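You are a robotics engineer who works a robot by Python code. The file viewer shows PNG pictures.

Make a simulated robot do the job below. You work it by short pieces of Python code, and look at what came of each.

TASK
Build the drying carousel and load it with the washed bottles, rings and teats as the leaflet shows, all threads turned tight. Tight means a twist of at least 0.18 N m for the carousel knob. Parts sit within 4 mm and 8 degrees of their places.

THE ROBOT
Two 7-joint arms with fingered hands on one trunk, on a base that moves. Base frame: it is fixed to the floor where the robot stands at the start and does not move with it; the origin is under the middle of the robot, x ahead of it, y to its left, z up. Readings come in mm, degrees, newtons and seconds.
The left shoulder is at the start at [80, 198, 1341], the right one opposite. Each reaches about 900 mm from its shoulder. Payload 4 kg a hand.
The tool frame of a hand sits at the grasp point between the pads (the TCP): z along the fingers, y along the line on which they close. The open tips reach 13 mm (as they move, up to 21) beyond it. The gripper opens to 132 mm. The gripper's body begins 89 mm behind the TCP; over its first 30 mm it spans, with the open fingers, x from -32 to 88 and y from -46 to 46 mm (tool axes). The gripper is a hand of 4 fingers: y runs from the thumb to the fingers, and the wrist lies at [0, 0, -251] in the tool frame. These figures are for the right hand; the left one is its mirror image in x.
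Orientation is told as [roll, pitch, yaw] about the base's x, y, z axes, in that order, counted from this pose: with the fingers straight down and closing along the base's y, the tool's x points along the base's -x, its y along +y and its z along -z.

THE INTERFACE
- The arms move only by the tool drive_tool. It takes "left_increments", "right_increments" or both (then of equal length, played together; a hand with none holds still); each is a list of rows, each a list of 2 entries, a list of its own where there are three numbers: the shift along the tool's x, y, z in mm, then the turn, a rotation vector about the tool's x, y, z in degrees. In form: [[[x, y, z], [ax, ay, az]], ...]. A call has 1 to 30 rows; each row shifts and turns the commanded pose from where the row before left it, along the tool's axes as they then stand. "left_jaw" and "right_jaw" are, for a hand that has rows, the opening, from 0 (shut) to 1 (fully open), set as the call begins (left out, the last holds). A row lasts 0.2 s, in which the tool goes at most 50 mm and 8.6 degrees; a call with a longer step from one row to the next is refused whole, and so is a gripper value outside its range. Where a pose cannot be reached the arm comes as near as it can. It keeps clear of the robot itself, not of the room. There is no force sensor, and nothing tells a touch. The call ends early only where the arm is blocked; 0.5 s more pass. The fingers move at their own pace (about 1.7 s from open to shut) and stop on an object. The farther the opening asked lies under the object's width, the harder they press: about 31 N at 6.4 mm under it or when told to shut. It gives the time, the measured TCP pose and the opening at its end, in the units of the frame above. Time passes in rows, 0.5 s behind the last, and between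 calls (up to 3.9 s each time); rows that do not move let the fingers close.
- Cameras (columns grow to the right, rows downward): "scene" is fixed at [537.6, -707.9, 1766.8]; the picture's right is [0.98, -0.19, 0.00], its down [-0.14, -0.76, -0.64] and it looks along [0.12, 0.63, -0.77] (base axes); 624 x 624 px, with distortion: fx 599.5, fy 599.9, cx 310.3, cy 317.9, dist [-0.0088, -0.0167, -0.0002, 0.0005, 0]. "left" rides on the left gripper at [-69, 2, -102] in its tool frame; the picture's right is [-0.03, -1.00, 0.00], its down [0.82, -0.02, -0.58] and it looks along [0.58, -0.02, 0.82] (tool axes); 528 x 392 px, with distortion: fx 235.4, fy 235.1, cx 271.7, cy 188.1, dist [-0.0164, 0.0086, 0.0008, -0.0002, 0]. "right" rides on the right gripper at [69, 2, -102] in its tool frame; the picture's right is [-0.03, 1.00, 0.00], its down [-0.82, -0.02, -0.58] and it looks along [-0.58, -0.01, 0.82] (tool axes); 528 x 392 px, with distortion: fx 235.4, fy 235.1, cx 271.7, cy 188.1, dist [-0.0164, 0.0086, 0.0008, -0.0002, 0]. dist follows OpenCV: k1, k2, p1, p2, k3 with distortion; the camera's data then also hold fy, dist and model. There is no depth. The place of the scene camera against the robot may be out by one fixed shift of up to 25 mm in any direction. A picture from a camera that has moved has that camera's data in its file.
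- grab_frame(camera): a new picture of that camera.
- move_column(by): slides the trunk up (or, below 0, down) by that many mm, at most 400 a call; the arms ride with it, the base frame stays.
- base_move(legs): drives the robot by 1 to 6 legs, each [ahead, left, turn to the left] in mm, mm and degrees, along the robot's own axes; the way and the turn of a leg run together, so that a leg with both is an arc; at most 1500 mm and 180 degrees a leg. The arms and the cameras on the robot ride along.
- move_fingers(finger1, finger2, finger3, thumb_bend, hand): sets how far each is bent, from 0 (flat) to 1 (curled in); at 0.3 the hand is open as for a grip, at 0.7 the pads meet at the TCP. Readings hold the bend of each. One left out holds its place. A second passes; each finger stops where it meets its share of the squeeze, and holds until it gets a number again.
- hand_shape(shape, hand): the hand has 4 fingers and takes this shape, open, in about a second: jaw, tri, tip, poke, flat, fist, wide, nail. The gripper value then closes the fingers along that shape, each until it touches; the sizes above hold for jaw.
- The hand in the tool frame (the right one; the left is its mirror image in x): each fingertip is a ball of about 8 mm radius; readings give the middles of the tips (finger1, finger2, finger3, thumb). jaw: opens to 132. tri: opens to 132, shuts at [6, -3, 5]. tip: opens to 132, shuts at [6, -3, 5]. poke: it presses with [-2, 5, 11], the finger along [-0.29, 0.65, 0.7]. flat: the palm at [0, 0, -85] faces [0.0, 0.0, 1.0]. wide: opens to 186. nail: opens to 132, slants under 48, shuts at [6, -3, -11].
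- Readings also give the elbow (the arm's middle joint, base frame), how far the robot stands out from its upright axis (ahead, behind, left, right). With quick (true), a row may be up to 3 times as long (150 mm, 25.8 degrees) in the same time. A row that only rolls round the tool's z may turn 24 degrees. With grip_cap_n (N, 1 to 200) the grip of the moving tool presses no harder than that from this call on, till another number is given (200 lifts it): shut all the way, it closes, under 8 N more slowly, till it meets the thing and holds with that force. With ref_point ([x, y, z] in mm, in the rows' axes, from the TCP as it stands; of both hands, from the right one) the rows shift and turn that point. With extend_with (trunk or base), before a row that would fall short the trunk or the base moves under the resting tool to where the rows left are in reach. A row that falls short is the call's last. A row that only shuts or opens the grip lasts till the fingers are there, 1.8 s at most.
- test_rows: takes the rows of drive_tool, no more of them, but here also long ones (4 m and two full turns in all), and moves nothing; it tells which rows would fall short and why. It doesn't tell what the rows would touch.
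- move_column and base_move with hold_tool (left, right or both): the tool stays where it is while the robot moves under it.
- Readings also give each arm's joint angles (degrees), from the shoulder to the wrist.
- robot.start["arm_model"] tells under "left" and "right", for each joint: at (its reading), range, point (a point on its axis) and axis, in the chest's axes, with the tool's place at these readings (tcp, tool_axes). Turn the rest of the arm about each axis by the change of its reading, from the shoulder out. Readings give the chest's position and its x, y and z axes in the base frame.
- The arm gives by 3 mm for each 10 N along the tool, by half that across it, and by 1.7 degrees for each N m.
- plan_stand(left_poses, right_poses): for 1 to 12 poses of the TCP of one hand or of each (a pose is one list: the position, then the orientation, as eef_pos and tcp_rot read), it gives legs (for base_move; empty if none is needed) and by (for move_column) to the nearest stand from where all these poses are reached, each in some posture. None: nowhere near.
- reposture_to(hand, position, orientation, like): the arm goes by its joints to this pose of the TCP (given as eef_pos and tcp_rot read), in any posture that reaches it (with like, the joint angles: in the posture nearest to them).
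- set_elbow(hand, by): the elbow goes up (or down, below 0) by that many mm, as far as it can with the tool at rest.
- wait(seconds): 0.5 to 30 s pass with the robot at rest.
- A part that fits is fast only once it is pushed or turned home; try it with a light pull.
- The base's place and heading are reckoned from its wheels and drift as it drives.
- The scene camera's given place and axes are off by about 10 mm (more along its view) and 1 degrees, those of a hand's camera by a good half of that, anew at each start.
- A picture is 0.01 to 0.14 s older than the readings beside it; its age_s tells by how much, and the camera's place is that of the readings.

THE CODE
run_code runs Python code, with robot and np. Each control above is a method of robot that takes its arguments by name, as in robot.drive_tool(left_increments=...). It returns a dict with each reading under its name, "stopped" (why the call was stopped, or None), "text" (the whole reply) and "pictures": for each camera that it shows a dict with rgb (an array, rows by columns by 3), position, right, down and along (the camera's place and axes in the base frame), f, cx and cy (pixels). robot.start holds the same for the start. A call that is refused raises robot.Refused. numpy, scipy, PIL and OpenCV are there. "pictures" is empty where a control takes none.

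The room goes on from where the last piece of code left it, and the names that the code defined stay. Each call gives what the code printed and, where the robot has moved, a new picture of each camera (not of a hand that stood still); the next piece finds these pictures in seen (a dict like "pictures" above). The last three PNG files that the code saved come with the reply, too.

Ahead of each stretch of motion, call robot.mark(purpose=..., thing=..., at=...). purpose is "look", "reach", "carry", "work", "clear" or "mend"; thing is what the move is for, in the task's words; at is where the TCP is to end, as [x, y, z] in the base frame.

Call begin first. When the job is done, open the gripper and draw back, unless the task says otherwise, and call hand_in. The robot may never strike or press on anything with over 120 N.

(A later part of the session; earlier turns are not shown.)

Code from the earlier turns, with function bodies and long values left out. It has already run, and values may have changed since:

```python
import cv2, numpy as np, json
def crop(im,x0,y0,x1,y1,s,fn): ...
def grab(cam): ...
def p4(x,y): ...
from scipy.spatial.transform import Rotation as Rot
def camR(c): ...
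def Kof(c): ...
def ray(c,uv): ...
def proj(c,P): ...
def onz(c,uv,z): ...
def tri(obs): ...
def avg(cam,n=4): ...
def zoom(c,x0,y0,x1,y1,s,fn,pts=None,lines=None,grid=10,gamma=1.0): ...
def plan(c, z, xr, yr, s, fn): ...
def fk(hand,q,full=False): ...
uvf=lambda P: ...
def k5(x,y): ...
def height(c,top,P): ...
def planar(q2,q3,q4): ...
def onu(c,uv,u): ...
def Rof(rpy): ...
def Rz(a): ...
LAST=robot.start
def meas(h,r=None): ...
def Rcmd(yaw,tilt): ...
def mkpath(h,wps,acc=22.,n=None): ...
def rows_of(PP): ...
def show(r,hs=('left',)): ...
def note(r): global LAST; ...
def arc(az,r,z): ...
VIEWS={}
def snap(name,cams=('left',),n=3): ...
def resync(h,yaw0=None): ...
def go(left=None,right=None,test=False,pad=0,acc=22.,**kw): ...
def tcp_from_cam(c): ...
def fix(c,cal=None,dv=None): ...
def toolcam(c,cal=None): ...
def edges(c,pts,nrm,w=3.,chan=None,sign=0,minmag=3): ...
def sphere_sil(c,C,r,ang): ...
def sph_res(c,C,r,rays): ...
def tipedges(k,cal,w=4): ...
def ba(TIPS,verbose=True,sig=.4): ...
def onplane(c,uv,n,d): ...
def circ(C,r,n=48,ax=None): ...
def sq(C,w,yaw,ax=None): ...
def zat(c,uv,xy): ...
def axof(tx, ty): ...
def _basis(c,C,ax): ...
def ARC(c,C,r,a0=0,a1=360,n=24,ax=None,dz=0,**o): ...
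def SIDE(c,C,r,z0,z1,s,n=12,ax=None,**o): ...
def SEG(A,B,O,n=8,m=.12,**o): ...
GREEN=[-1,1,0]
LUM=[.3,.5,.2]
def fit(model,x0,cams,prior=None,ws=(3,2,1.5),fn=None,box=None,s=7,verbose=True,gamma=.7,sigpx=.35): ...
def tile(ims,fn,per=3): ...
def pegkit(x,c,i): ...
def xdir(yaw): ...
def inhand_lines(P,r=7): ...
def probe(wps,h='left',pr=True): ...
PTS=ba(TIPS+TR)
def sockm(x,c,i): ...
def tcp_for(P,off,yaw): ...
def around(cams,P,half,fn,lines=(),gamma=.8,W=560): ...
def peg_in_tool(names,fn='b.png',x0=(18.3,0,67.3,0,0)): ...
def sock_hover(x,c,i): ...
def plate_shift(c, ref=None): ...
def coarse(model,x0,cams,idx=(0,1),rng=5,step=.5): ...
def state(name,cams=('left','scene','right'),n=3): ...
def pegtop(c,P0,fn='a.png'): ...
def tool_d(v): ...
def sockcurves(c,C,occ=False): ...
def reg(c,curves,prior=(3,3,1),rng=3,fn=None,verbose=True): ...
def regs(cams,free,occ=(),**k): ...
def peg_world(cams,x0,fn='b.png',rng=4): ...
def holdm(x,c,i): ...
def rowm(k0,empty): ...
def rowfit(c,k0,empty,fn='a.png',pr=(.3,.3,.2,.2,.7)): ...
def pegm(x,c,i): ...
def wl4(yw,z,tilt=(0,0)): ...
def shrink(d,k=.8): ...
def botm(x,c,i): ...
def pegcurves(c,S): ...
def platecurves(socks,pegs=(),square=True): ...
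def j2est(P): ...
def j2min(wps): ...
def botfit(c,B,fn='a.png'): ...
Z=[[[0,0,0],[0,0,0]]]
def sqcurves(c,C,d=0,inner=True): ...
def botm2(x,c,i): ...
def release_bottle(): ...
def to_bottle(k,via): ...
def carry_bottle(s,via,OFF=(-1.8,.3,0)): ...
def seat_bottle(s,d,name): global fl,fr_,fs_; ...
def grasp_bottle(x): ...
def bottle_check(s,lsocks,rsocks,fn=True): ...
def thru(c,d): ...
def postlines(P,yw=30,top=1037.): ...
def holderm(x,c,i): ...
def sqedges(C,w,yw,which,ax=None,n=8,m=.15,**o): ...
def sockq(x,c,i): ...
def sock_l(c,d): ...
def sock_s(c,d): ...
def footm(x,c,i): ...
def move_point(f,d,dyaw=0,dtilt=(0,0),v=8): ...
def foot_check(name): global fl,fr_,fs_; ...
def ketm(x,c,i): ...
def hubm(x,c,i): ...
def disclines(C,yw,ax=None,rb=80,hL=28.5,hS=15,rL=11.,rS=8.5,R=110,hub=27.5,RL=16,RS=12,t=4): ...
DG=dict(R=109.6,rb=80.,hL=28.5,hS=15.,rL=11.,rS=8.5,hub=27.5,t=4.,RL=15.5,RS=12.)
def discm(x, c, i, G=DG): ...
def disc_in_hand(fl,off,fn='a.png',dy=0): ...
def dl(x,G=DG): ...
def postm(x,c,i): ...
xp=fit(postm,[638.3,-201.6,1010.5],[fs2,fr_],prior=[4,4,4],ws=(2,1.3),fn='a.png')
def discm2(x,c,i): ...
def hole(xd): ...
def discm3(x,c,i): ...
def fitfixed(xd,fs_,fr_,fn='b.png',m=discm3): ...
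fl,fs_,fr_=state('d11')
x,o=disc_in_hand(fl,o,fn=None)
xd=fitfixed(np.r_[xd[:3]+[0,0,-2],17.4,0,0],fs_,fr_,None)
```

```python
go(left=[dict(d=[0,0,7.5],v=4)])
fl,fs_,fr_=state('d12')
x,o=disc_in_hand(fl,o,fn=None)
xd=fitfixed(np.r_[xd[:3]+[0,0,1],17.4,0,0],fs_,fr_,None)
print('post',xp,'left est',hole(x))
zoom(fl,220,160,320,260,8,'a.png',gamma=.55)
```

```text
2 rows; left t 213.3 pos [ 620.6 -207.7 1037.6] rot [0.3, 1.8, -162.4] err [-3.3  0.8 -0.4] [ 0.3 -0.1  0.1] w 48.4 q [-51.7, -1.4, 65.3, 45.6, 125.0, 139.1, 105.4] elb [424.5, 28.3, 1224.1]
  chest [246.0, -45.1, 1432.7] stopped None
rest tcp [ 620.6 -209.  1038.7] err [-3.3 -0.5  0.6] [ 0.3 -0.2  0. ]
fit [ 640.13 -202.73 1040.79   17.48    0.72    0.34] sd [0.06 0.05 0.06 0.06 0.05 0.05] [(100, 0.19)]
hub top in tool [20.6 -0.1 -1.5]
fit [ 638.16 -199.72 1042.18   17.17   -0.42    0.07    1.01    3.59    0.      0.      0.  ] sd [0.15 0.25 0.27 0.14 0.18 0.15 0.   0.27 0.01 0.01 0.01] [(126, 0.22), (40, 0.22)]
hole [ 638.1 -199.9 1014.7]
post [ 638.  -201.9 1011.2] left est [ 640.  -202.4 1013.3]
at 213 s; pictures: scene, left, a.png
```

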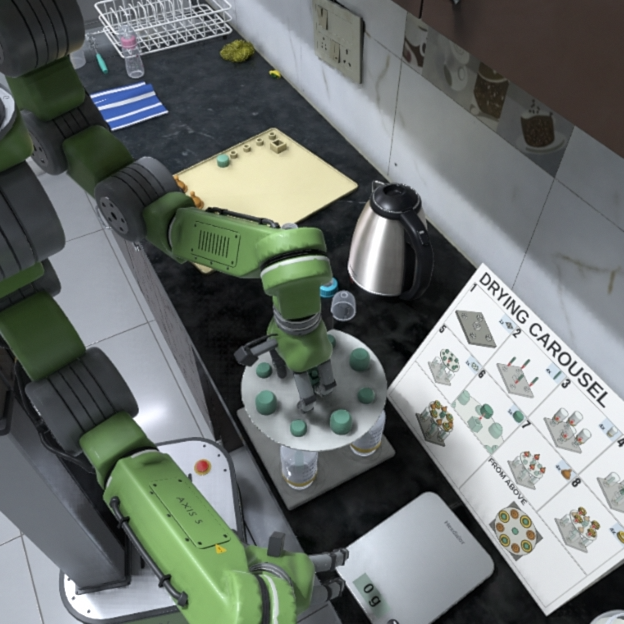

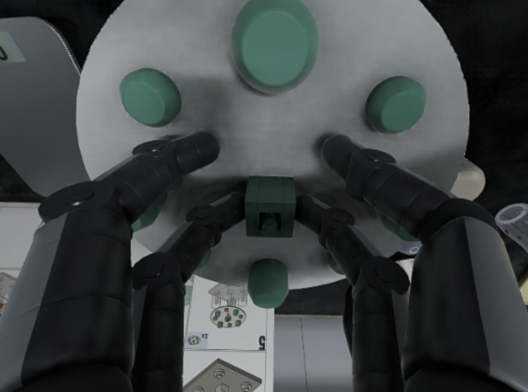

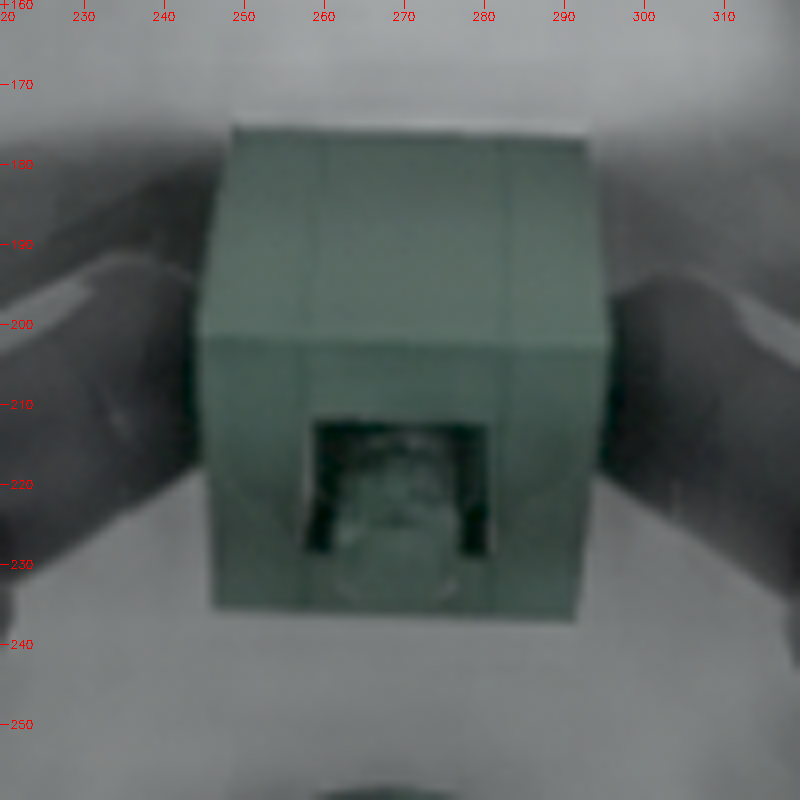

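```python
go(left=[dict(d=[0,0,-12.5],v=3)],pad=1)
fl,fs_,fr_=state('d13')
x,o=disc_in_hand(fl,o,fn=None)
xd=fitfixed(np.r_[xd[:3]+[0,0,-3],17.4,0,0],fs_,fr_,None)
print('post',xp,'left est',hole(x))
tile([zoom(fix(VIEWS['d11_l']),235,165,305,255,8,None,gamma=.55),zoom(fl,235,165,305,255,8,None,gamma=.55)],'a.png')
```

```text
6 rows; left t 214.5 pos [ 620.7 -208.9 1034. ] rot [0.7, 2.4, -162.3] err [-3.2 -0.4  8.5] [ 0.1 -0.8  0.2] w 48.4 q [-51.9, -1.1, 63.5, 46.6, 125.9, 137.4, 106.8] elb [423.1, 28.3, 1221.0]
  chest [244.4, -45.2, 1433.2] stopped None
rest tcp [ 621.3 -209.9 1034.9] err [-2.6 -1.4  9.4] [ 0.1 -0.8  0.2]
fit [ 640.4  -203.14 1039.27   17.96    0.24    0.21] sd [0.07 0.05 0.06 0.05 0.05 0.06] [(89, 0.21)]
hub top in tool [20.4 -0.6 -3.5]
fit [ 638.51 -200.52 1039.38   17.69   -0.84    0.29    1.01    3.59    0.      0.      0.  ] sd [0.17 0.26 0.3  0.14 0.2  0.2  0.   0.27 0.01 0.01 0.01] [(127, 0.24), (41, 0.51)]
hole [ 638.4 -200.9 1011.9]
post [ 638.  -201.9 1011.2] left est [ 640.3 -203.  1011.8]
at 215 s; pictures: scene, left, a.png
```

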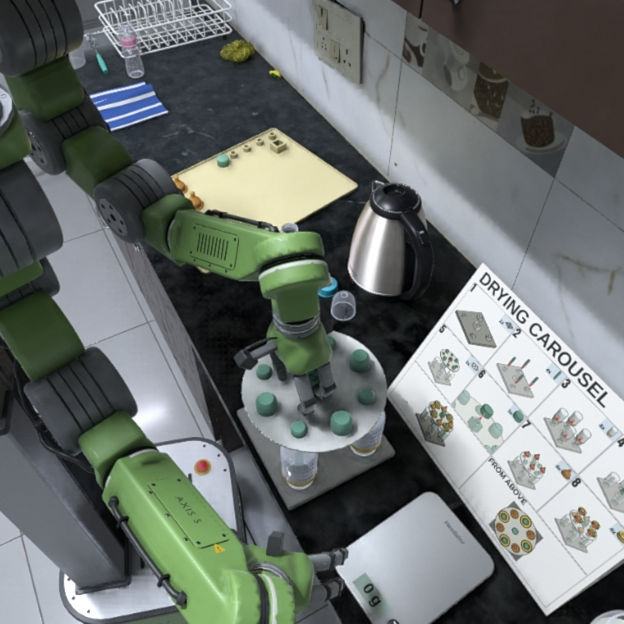

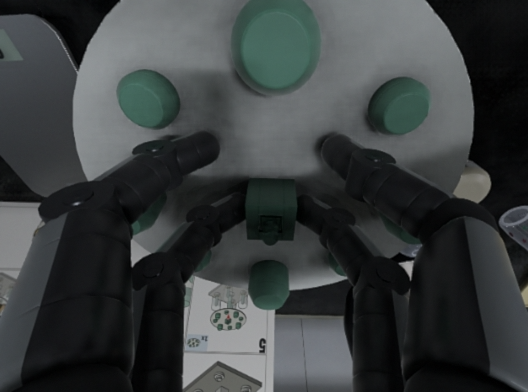

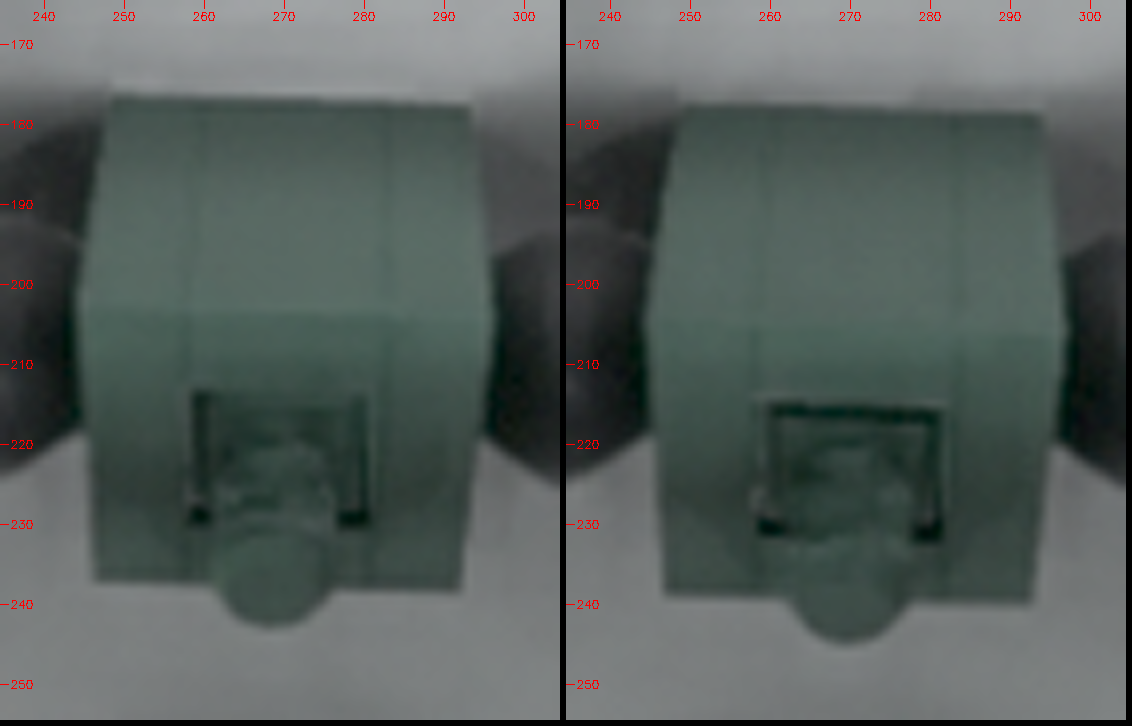

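```python
f2=fix(VIEWS['d2_l'])
K=np.array([566.7,589,864.])
def knoblines(K,r=15,h=14,rt=11,hc=10): return [circ(K,r),circ(K+[0,0,hc],r),circ(K+[0,0,h],rt)]
zoom(f2,440,60,528,200,7,'a.png',lines=[proj(f2,l) for l in knoblines(K)],gamma=.8)
zoom(fs_,205,125,295,180,12,'b.png',lines=[proj(fs_,l) for l in knoblines(K)],gamma=.9)
# any earlier hand-camera views with the knob large in the picture
for k,c in VIEWS.items():
    if k.endswith('_l'):
        c=fix(c); d=K-c['position']; zz=d@c['along']
        if zz>0:
            uu=proj(c,K+[0,0,7])
            if 10<uu[0]<518 and 10<uu[1]<382 and np.linalg.norm(d)<300: print(k,uu.round(),np.linalg.norm(d).round(),c['position'].round())
```

```text
5_l [310. 129.] 281.0 [ 465.  571. 1126.]
6_l [241. 135.] 245.0 [ 545.  681. 1090.]
7_l [220. 146.] 179.0 [ 519.  653. 1024.]
8_l [221. 144.] 178.0 [ 520.  651. 1024.]
15_l [158. 110.] 182.0 [ 558.  676. 1024.]
16_l [162. 107.] 184.0 [ 559.  673. 1027.]
20_l [120.  65.] 224.0 [ 594.  696. 1059.]
21_l [93. 73.] 194.0 [ 593.  695. 1025.]
26_l [ 35. 108.] 254.0 [ 645.  732. 1059.]
45_l [352. 104.] 237.0 [ 477.  600. 1083.]
at 215 s; pictures: a.png, b.png
```

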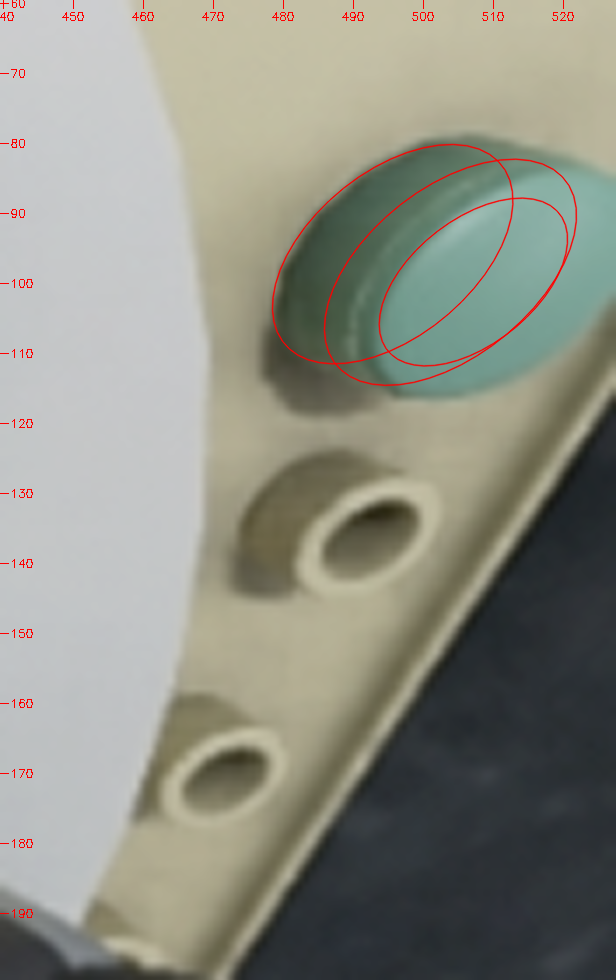

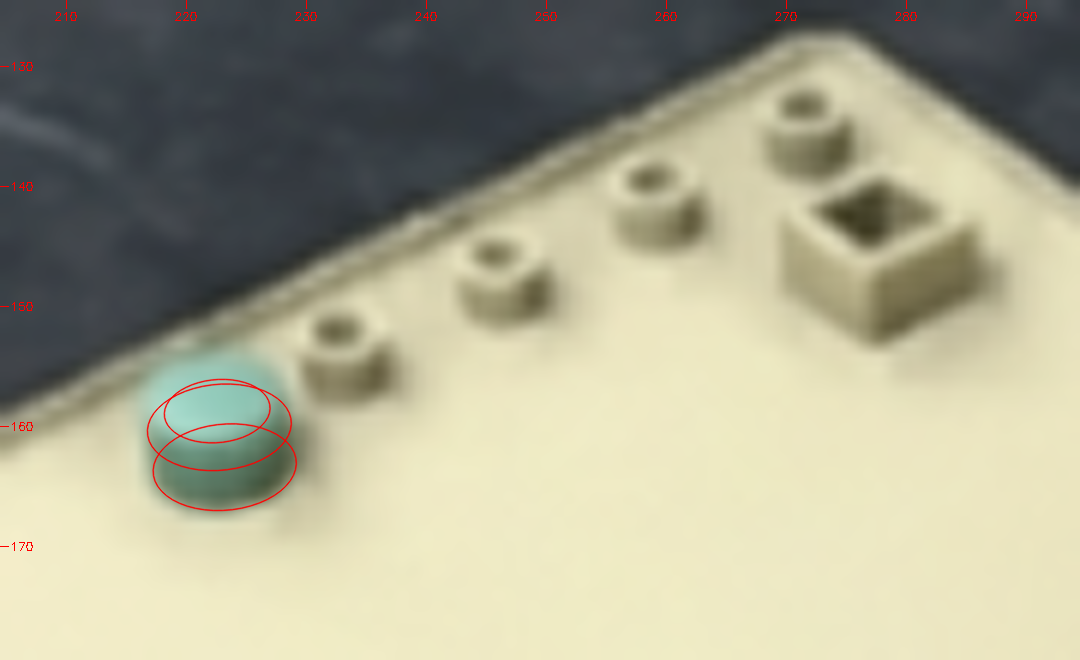

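```python
cs=[fix(VIEWS[k]) for k in ('7_l','15_l','21_l','45_l','d2_l')]+[fs_]
def knoblines(K,r=15,h=20,rt=13,hc=17): return [circ(K,r),circ(K+[0,0,hc],r),circ(K+[0,0,h],rt)]
around(cs[:4],K+[0,0,10],32,'a.png',lines=[],W=400)
around(cs[:4],K+[0,0,10],32,'b.png',lines=knoblines(K),W=400)
print(onz(f2,(492,136),876),onz(fs_,(232.5,152),876), onz(f2,(470.5,170.5),876), onz(fs_,(245.7,145.6),876))
print([k for k in PTS][:40] if isinstance(PTS,dict) else None)
```

```text
[594.4 614.6 876. ] [594.4 615.2 876. ] [631.4 634.8 876. ] [630.8 636.  876. ]
['A', 'B', 'C', 'D', 'E', 'F', 'G', 'H', 'hub', 'knob', 'p1', 'p4', 'post', 'qFR', 'qNR', 'sFL', 'sFR', 'sNL', 'sNR', 'sq', 't1', 't2', 't3', 't4']
at 215 s; pictures: a.png, b.png
```

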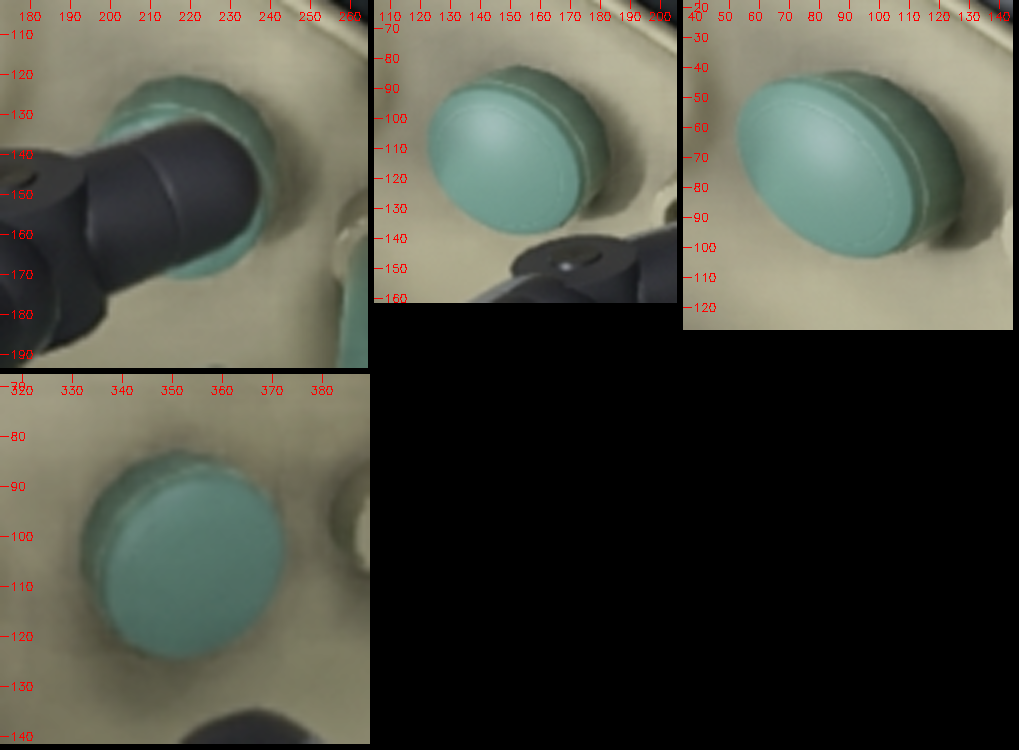

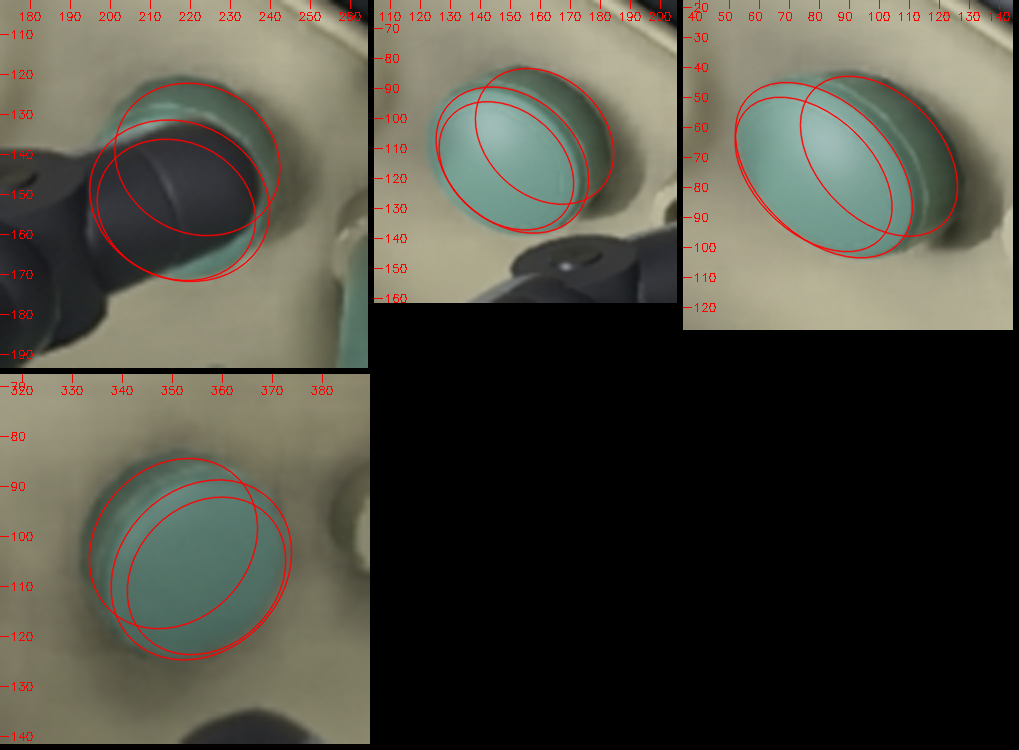

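```python
K=np.array([566.7,589,864.]); DISC=np.array([638.2,-200.3,1011.3])
robot.mark(purpose='clear',thing='disc',at=[624,-208,1075])
go(left=[dict(d=[0,0,8],v=6)])
note(robot.drive_tool(left_increments=Z,left_jaw=0.3))
robot.mark(purpose='reach',thing='knob',at=[568,588,915])
wps=[dict(p=[624,-208,1078],tilt=[0,0],v=20,r=15),dict(p=[640,-40,1072],v=38,r=50),dict(p=[662,110,1012],yaw=-155,v=38,r=50),dict(p=[655,330,1005],yaw=-145,v=38,r=60),dict(p=[569,586,950],yaw=-135,v=44,r=25),dict(p=[569,588,917],v=20)]
print(j2min(wps)); assert j2min(wps)[0]>-35
go(left=wps)
fl,fs_,fr_=state('k0')
zoom(fl,130,80,410,300,4,'a.png',lines=[proj(fl,l) for l in knoblines(K)],gamma=.8,grid=20)
```

```text
2 rows; left t 215.4 pos [ 620.8 -208.  1034.6] rot [0.4, 2.0, -162.4] err [-3.1  0.5  1.1] [ 0.2 -0.3  0.1] w 48.4 q [-51.8, -1.1, 64.2, 46.1, 125.4, 138.4, 106.0] elb [423.8, 26.4, 1221.1]
  chest [245.4, -44.4, 1433.2] stopped None
(np.float64(-31.0), array([ 656.,   72., 1027.]))
25 rows; left t 221.6 pos [568.2 589.9 919. ] rot [0.2, 0.0, -135.3] err [-0.8  1.9  2. ] [-0.1 -0.1 -0.3] w 40.1 q [60.8, 10.9, 45.3, 35.0, 144.1, 111.1, 37.9] elb [416.3, 321.0, 1201.1]
  chest [246.9, -41.6, 1429.5] stopped None
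rest tcp [568.1 589.4 920.1] err [-0.9  1.4  3.1] [-0.2 -0.2 -0.1]
at 222 s; pictures: scene, left, a.png
```

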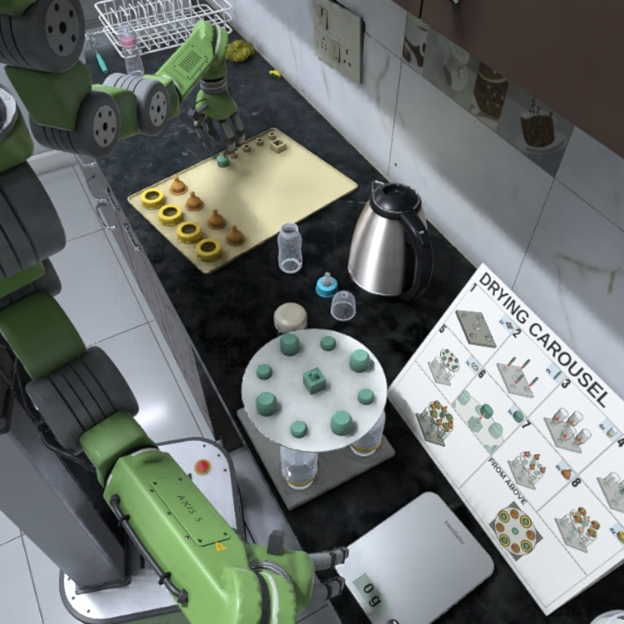

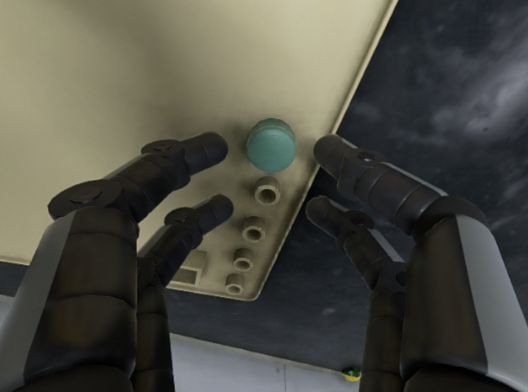

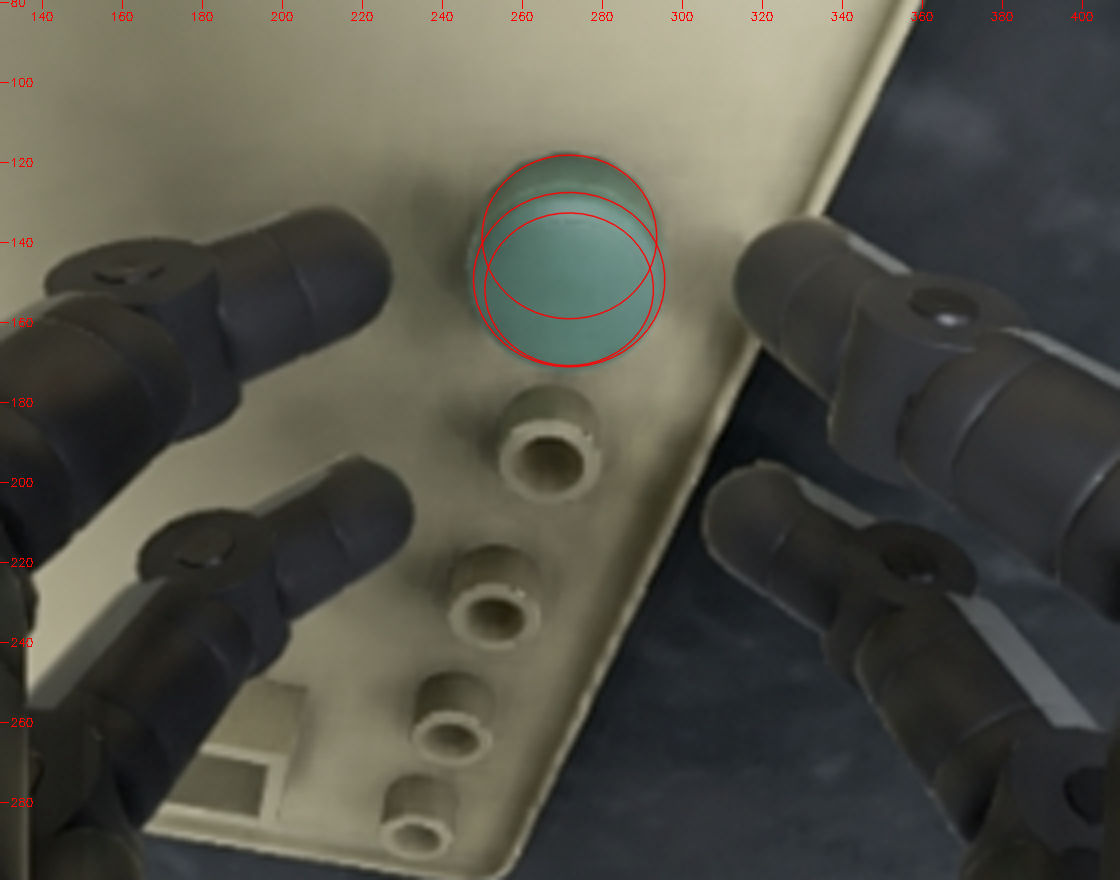

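```python
def knobm(x,c,i):
    C=np.array(x[:3])
    return [ARC(c,C,x[3],-75,75,16,dz=0,chan=GREEN,sign=-1,mag=3),ARC(c,C,x[4],95,265,18,dz=x[5],chan=GREEN,sign=-1,mag=3)]
cs=[fix(VIEWS[k]) for k in ('15_l','21_l','45_l')]
xk=fit(knobm,[566.7,589,864,15,15.3,17],[fl],prior=[3,3,.1,1,1,.5],ws=(2.5,1.5),fn='a.png')
p,R=fl['tcp']; print('knob bottom in tool',R.T@(xk[:3]-p))
for uv in ((322,155),(300,205),(345,100)): print(R.T@(onz(fl,uv,870)-p))
print(R.T@(onz(fl,(267,194.5),876)-p))
c=fix(VIEWS['56_l']); zoom(c,250,255,290,315,14,'b.png',gamma=.5)
c=fix(VIEWS['d13_l']); 
zoom(fs_,235,320,395,460,6,'c.png',gamma=1)
```

```text
fit [567.15 589.05 864.    15.49  15.12  17.07] sd [0.19 0.19 0.1  0.2  0.17 0.43] [(34, 0.19)]
knob bottom in tool [-0.9 -0.7 56.1]
[  6.4 -35.7  49.9]
[ 50.8 -24.7  49.9]
[-30.6 -44.1  49.9]
[36.8  1.6 44.1]
at 222 s; pictures: a.png, b.png, c.png
```

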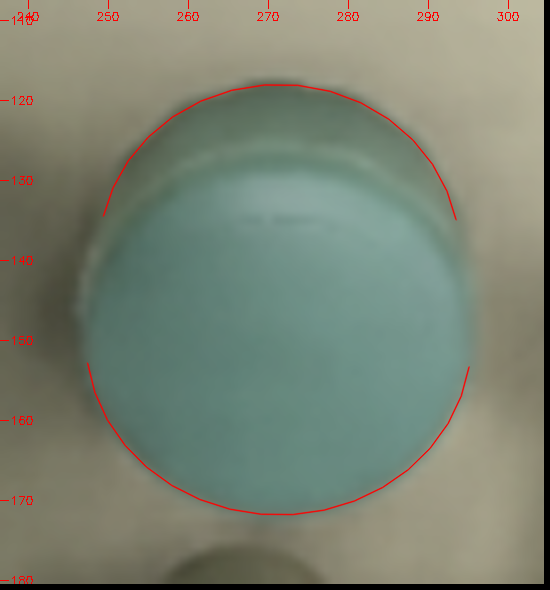

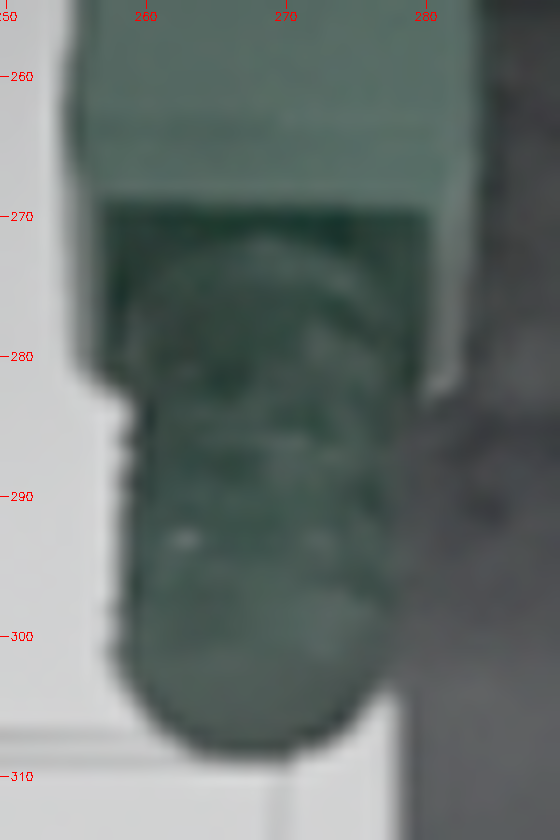

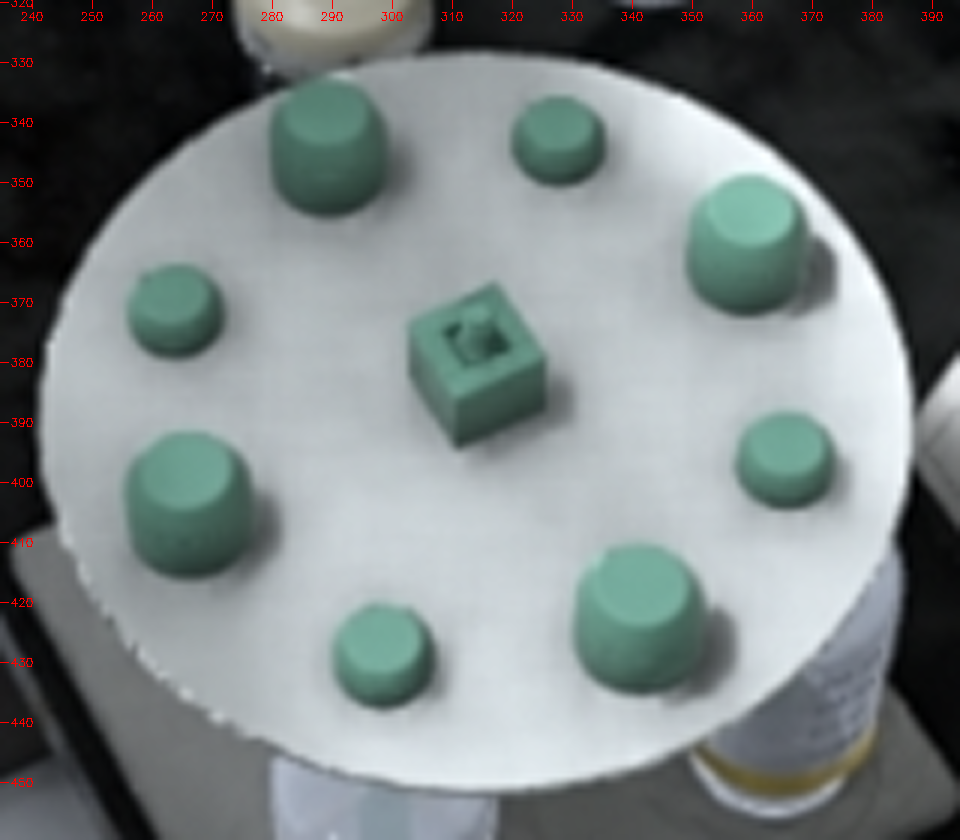

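```python
robot.mark(purpose='reach',thing='knob',at=[567,589,880.5])
go(left=[dict(d=[-.5,-.3,-38.5],v=12)],left_jaw=0.19)
fl,fs_,fr_=state('k1')
xk=fit(knobm,[567.1,589,864,15.4,15.1,17],[fl],prior=[3,3,3,.1,.1,.1],ws=(3,2,1.5),fn='a.png')
p,R=fl['tcp']; print('knob bottom in tool',R.T@(xk[:3]-p)); print(LAST['left_fingertips'])
```

```text
4 rows; left t 223.5 pos [565.8 587.8 880.6] rot [0.0, 0.1, -135.2] err [-2.7  0.1  2.1] [ 0.1 -0.1 -0.2] w 24.5 q [60.8, 13.4, 38.3, 34.2, 147.7, 103.5, 41.5] elb [418.3, 325.8, 1190.4]
  chest [246.5, -41.6, 1429.5] stopped None
rest tcp [566.3 589.3 881.8] err [-2.2  1.6  3.3] [ 0.1 -0.1 -0.2]
fit [565.3  590.21 865.26  15.43  15.07  17.01] sd [0.25 0.26 0.53 0.1  0.09 0.1 ] [(29, 0.28)]
knob bottom in tool [-0.1 -1.4 16.5]
[[-17.9, 21.5, 4.7], [18.0, 20.9, 6.2], [17.9, -20.5, 6.0], [-17.9, -19.8, 5.6]]
at 223 s; pictures: scene, left, a.png
```

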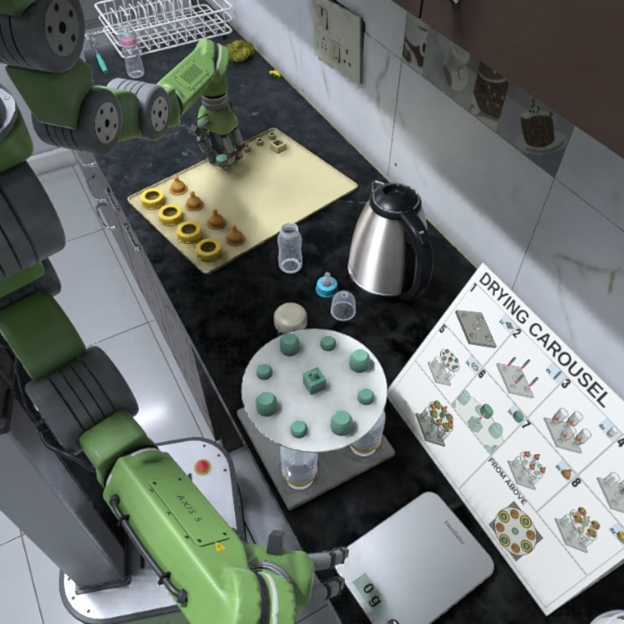

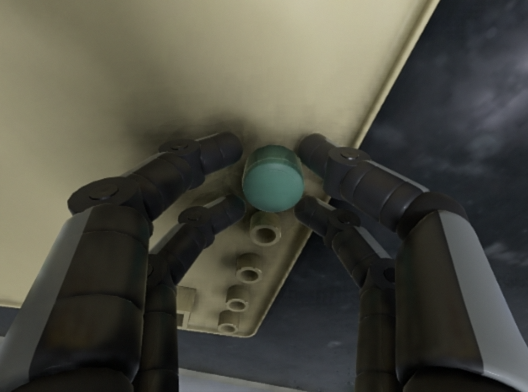

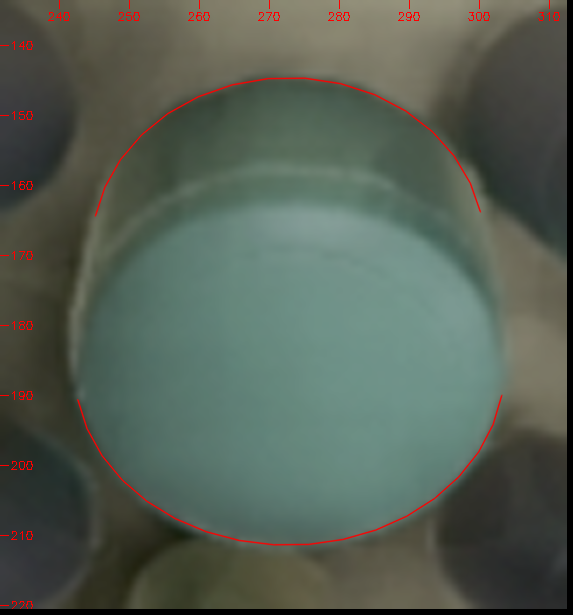

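```python
r=note(robot.drive_tool(left_increments=Z+Z,left_jaw=0.0,grip_cap_n=14)); print(r['left_grip_width'],r['left_fingertips'],r['left_bend'])
fl,fs_,fr_=state('k2')
xk=fit(knobm,np.r_[xk[:3],15.4,15.1,17],[fl],prior=[3,3,3,.1,.1,.1],ws=(3,2,1.5))
p,R=fl['tcp']; print('knob bottom in tool',R.T@(xk[:3]-p)); zoom(fl,200,110,345,240,7,'a.png',gamma=.65)
```

```text
7.4 [[-18.7, 10.1, 3.9], [18.5, 7.8, 4.0], [17.8, -7.3, 3.8], [-19.4, -9.1, 3.9]] [0.7, 0.7, 0.7, 0.68]
rest tcp [566.6 589.5 881.6] err [-1.9  1.8  3.1] [ 0.1 -0.1 -0.2]
fit [566.44 589.88 865.8   15.42  15.07  17.01] sd [0.38 0.4  0.69 0.1  0.1  0.1 ] [(19, 0.13)]
knob bottom in tool [ 0.1 -0.4 15.8]
at 225 s; pictures: scene, left, a.png
```

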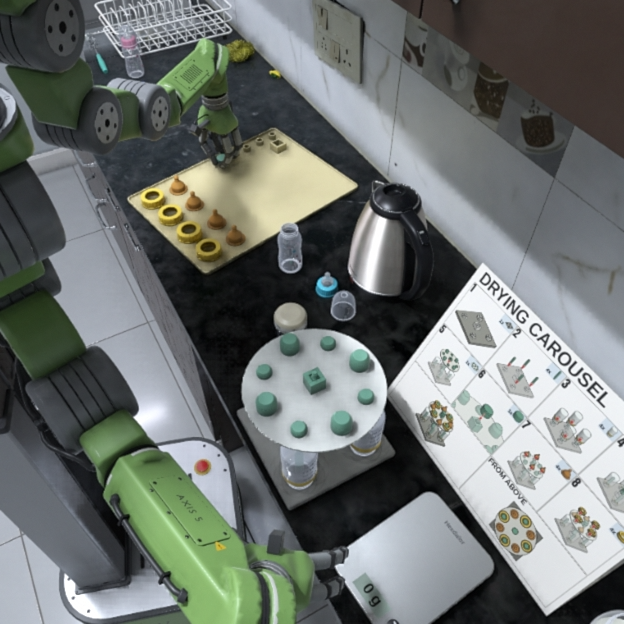

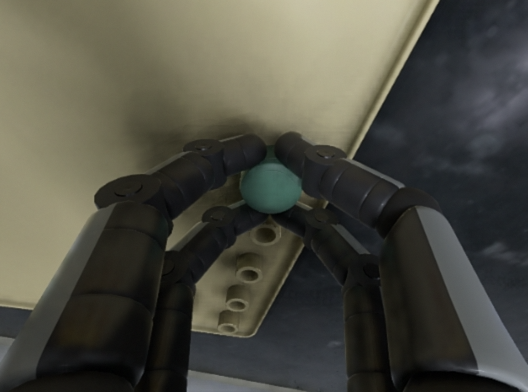

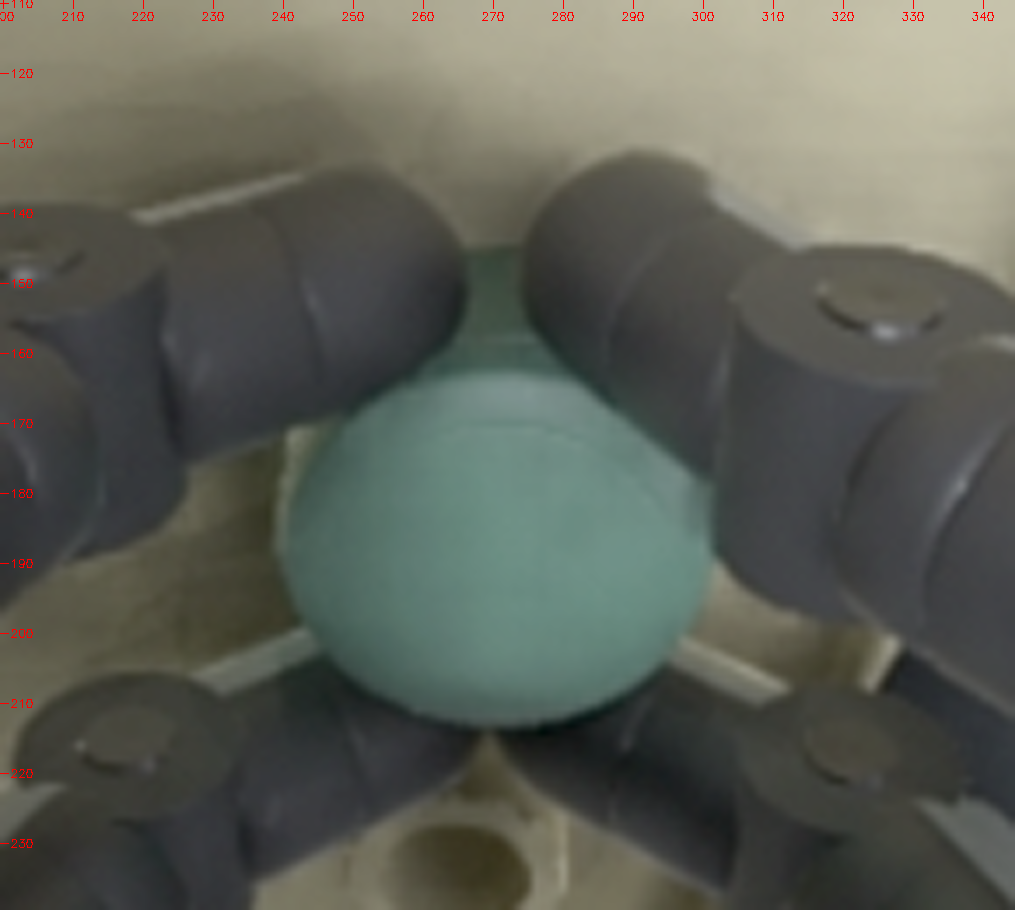

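```python
robot.mark(purpose='carry',thing='knob',at=[640,-201,1076])
wps=[dict(d=[0,0,30],v=12,r=15),dict(p=[585,545,965],v=36,r=40),dict(p=[655,330,1005],yaw=-130,v=44,r=60),dict(p=[662,110,1012],yaw=-122,v=38,r=50),dict(p=[648,-40,1080],yaw=-113,v=38,r=40),dict(p=[642,-201.5,1080],yaw=-108,v=36)]
print(j2min(wps)); assert j2min(wps)[0]>-35
go(left=wps)
fl,fs_,fr_=state('k3'); print(LAST['left_fingertips'])
zoom(fl,170,80,380,290,5,'a.png',gamma=.65); zoom(fr_,230,260,330,350,10,'b.png',gamma=.7)
```

```text
(np.float64(-31.3), array([ 660.,   89., 1023.]))
25 rows; left t 231.0 pos [ 637.8 -200.8 1082.2] rot [-0.1, 0.3, -108.1] err [-4.2  0.7  2.2] [ 0.3  0.  -0.1] w 6.0 q [-48.8, 2.7, 68.8, 41.8, 118.1, 149.8, 148.7] elb [440.3, 20.5, 1246.3]
  chest [245.6, -44.2, 1432.3] stopped None
rest tcp [ 637.4 -200.3 1081.4] err [-4.6  1.2  1.4] [ 0.4 -0.1 -0.2]
[[-18.7, 10.1, 3.9], [18.8, 6.2, 3.9], [17.8, -7.3, 3.8], [-19.7, -7.7, 2.5]]
at 231 s; pictures: scene, left, a.png, b.png
```

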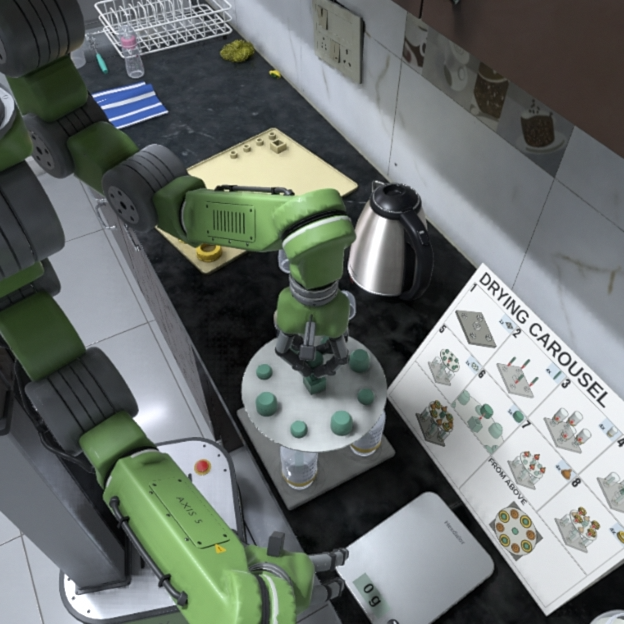

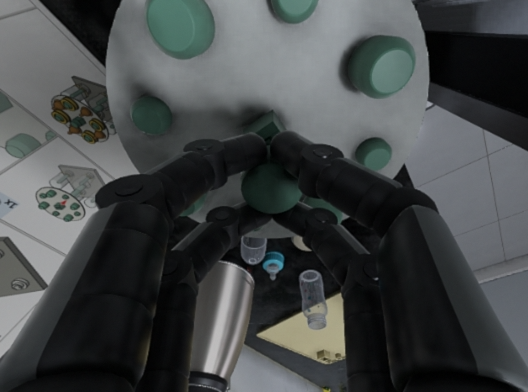

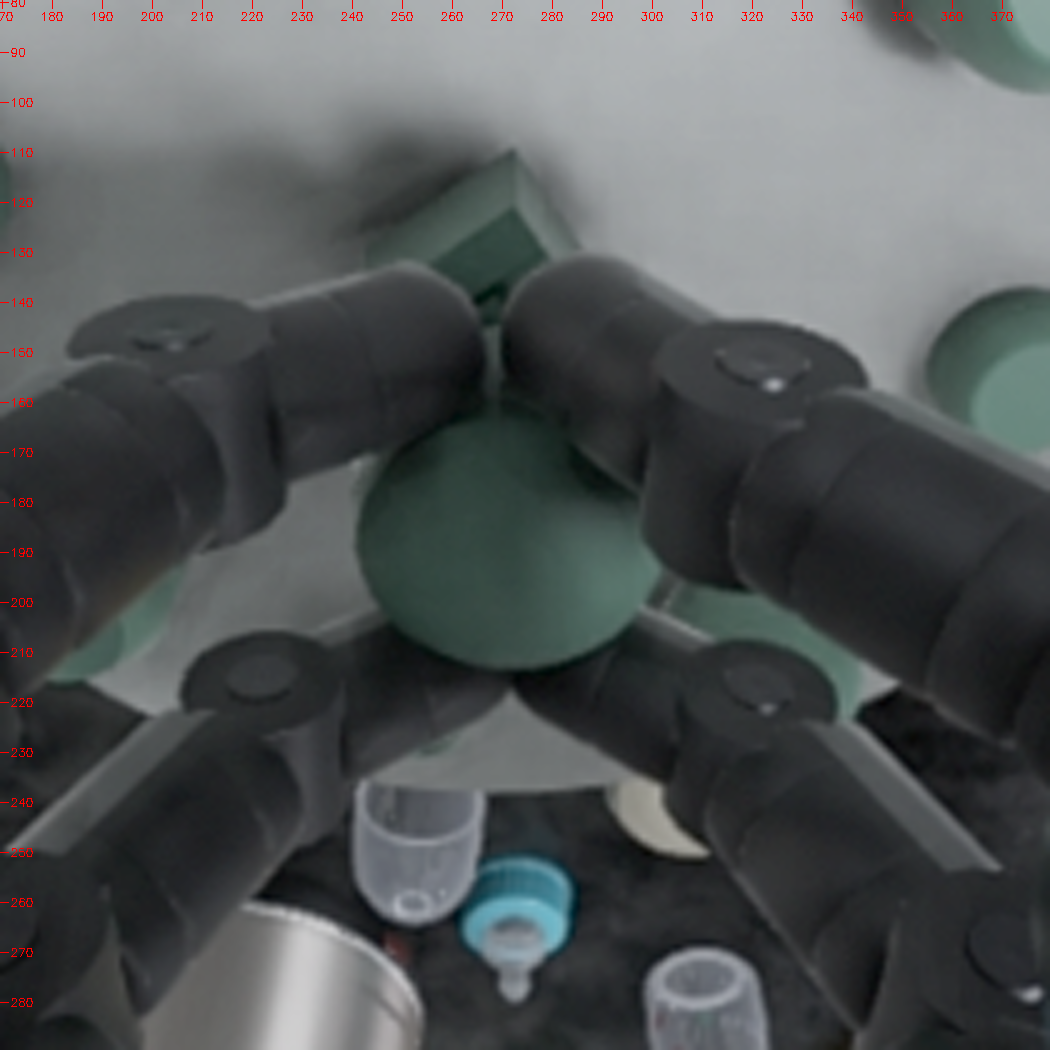

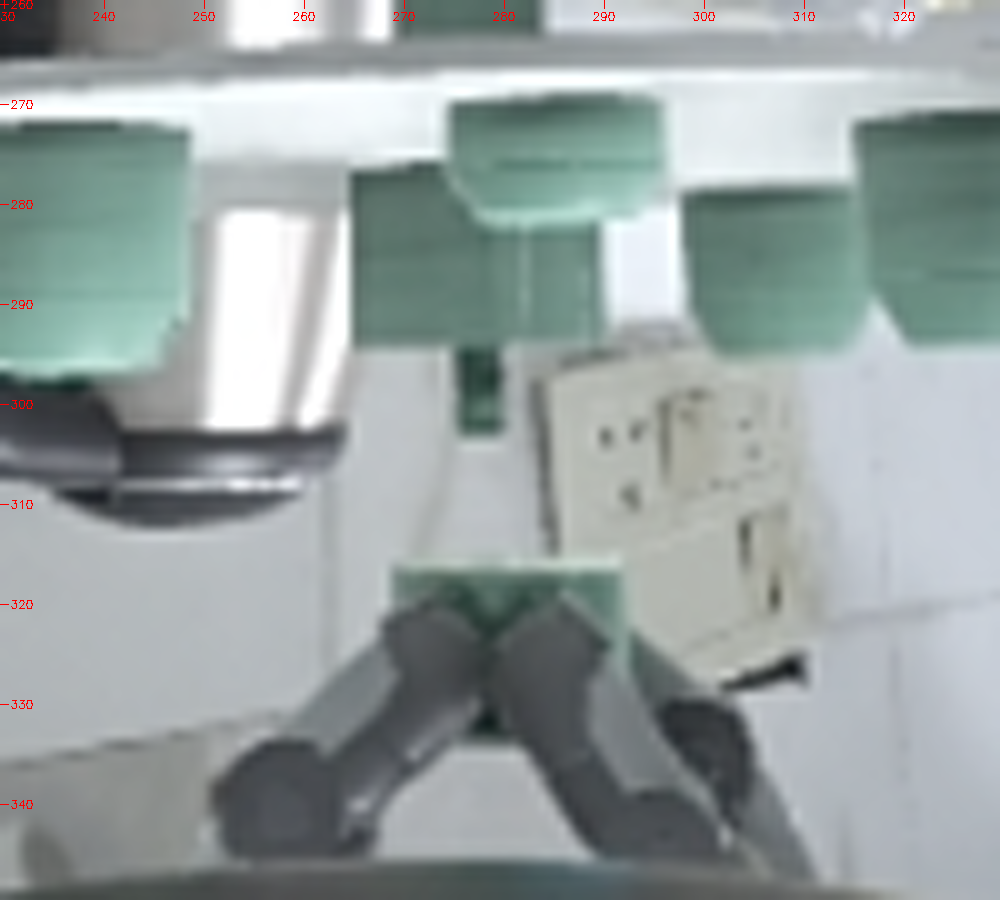

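```python
def darkmask(c,thr=None):
    im=c['rgb'].astype(np.float32); L=im.mean(2); g=im[...,1]-im[...,0]
    m=(L<(thr or 45))&(g<5); return cv2.dilate(m.astype(np.uint8),np.ones((3,3),np.uint8))>0
def discL(x,c,i,G=DG,skip=()):
    ax=Rot.from_rotvec([x[4],x[5],0],degrees=True).as_matrix(); T=np.array(x[:3]); C=T-ax[:,2]*G['hub']; out=[]
    out.append(ARC(c,C,G['R'],0,360,120,ax=ax,dz=G['t'],minin=70,mag=12,chan=LUM,sign=0))
    for k in range(8):
        if k in skip: continue
        a=np.radians(x[3]+45*k); P=C+ax@(G['rb']*np.array([np.cos(a),np.sin(a),0])); big=k%2==0
        dd=np.linalg.norm((c['position']-P)[:2])
        if dd>25: out.append(ARC(c,P,G['RL'] if big else G['RS'],-65,65,12,ax=ax,dz=G['t'],chan=GREEN,sign=-1,mag=5,minout=45))
        out.append(ARC(c,P,G['rL'] if big else G['rS'],-80,80,12,ax=ax,dz=G['hL'] if big else G['hS'],chan=LUM,sign=-1,mag=3,w=1.3,minout=45))
    return out
def disc_left(fl,fn=None,x0=None,skip=()):
    x0=np.r_[639.5,-202,1038.5,17.4,0,0] if x0 is None else x0
    m=lambda x,c,i:discL(x,c,i,skip=skip)
    x0=coarse(m,x0,[fl],rng=3,step=1.5)
    return fit(m,x0,[fl],prior=[4,4,3,2,2,2],ws=(3,2,1.3),fn=fn)
xl=disc_left(fl,'a.png')
p,R=fl['tcp']
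def knobtop(x,c,i):
    C=np.array(x[:3]); return [ARC(c,C,15.07,70,270,26,dz=17,chan=GREEN,sign=-1,mag=3)]
xk=fit(knobtop,p+R@[0.1,-.4,15.8],[fl],prior=[3,3,.1],ws=(3,2,1.5),fn='b.png')
print('knob in tool',R.T@(xk-p),'hub in tool',R.T@(xl[:3]-p),'need',(xl[:3]-xk))
def knobR(x,c,i):
    C=np.array(x[:3]); o=[SIDE(c,C,x[3],.7,3.5,s,4,chan=GREEN,sign=-1,mag=3) for s in(-1,1)]
    q=ARC(c,C,x[3],-70,70,10,chan=GREEN,sign=-1,mag=3); q['O']=np.tile([0,0,-1.],(10,1)); return o+[q]
def studR(x,c,i):
    P=np.array(x[:3]); o=[SIDE(c,P,x[3],2,9,s,6,chan=LUM,sign=1,mag=8) for s in(-1,1)]
    e=np.cross([0,0,1.],(c['position']-P)); e/=np.linalg.norm(e)
    for sg in(-1,1): o.append(SEG(P+e*sg*6,P+e*sg*15,[0,0,1.],5,chan=LUM,sign=1,mag=8))
    return o
vR=(DISC-fr_['position'])*[1,1,0]; vR/=np.linalg.norm(vR); eR=np.cross([0,0,1.],vR)
def lat(model,P0,r0,fn=None,c=None):
    m=lambda x,c,i:model(np.r_[P0+eR*x[0]+[0,0,x[1]],x[2]],c,i)
    x=fit(m,[0,0,r0],[c or fr_],prior=[4,4,1],ws=(2.5,1.5),fn=fn); return P0+eR*x[0]+[0,0,x[1]]
S=lat(studR,np.array([638.2,-200.3,1038.7]),3.3); KB=lat(knobR,np.array([635.5,-199.5,1067]),15.2,'c.png'); print(S,KB,'lateral need',(S-KB)@eR,eR)
```

```text
fit [ 639.18 -201.46 1038.02   17.8    -0.21    0.19] sd [0.1  0.08 0.09 0.07 0.08 0.08] [(74, 0.18)]
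fit [ 636.65 -199.72 1065.64] sd [0.13 0.16 0.1 ] [(19, 0.32)]
knob in tool [ 0.2 -0.9 15.8] hub in tool [-0.9  2.  43.4] need [  2.5  -1.7 -27.6]
fit [-0.42 -0.03  3.36] sd [0.16 0.45 0.16] [(22, 0.2)]
fit [-0.16 -2.02 16.3 ] sd [0.34 0.21 0.32] [(17, 0.23)]
[ 638.6 -200.4 1038.7] [ 635.7 -199.6 1065. ] lateral need -3.06758960258014 [-0.9  0.4  0. ]
at 231 s; pictures: a.png, b.png, c.png
```

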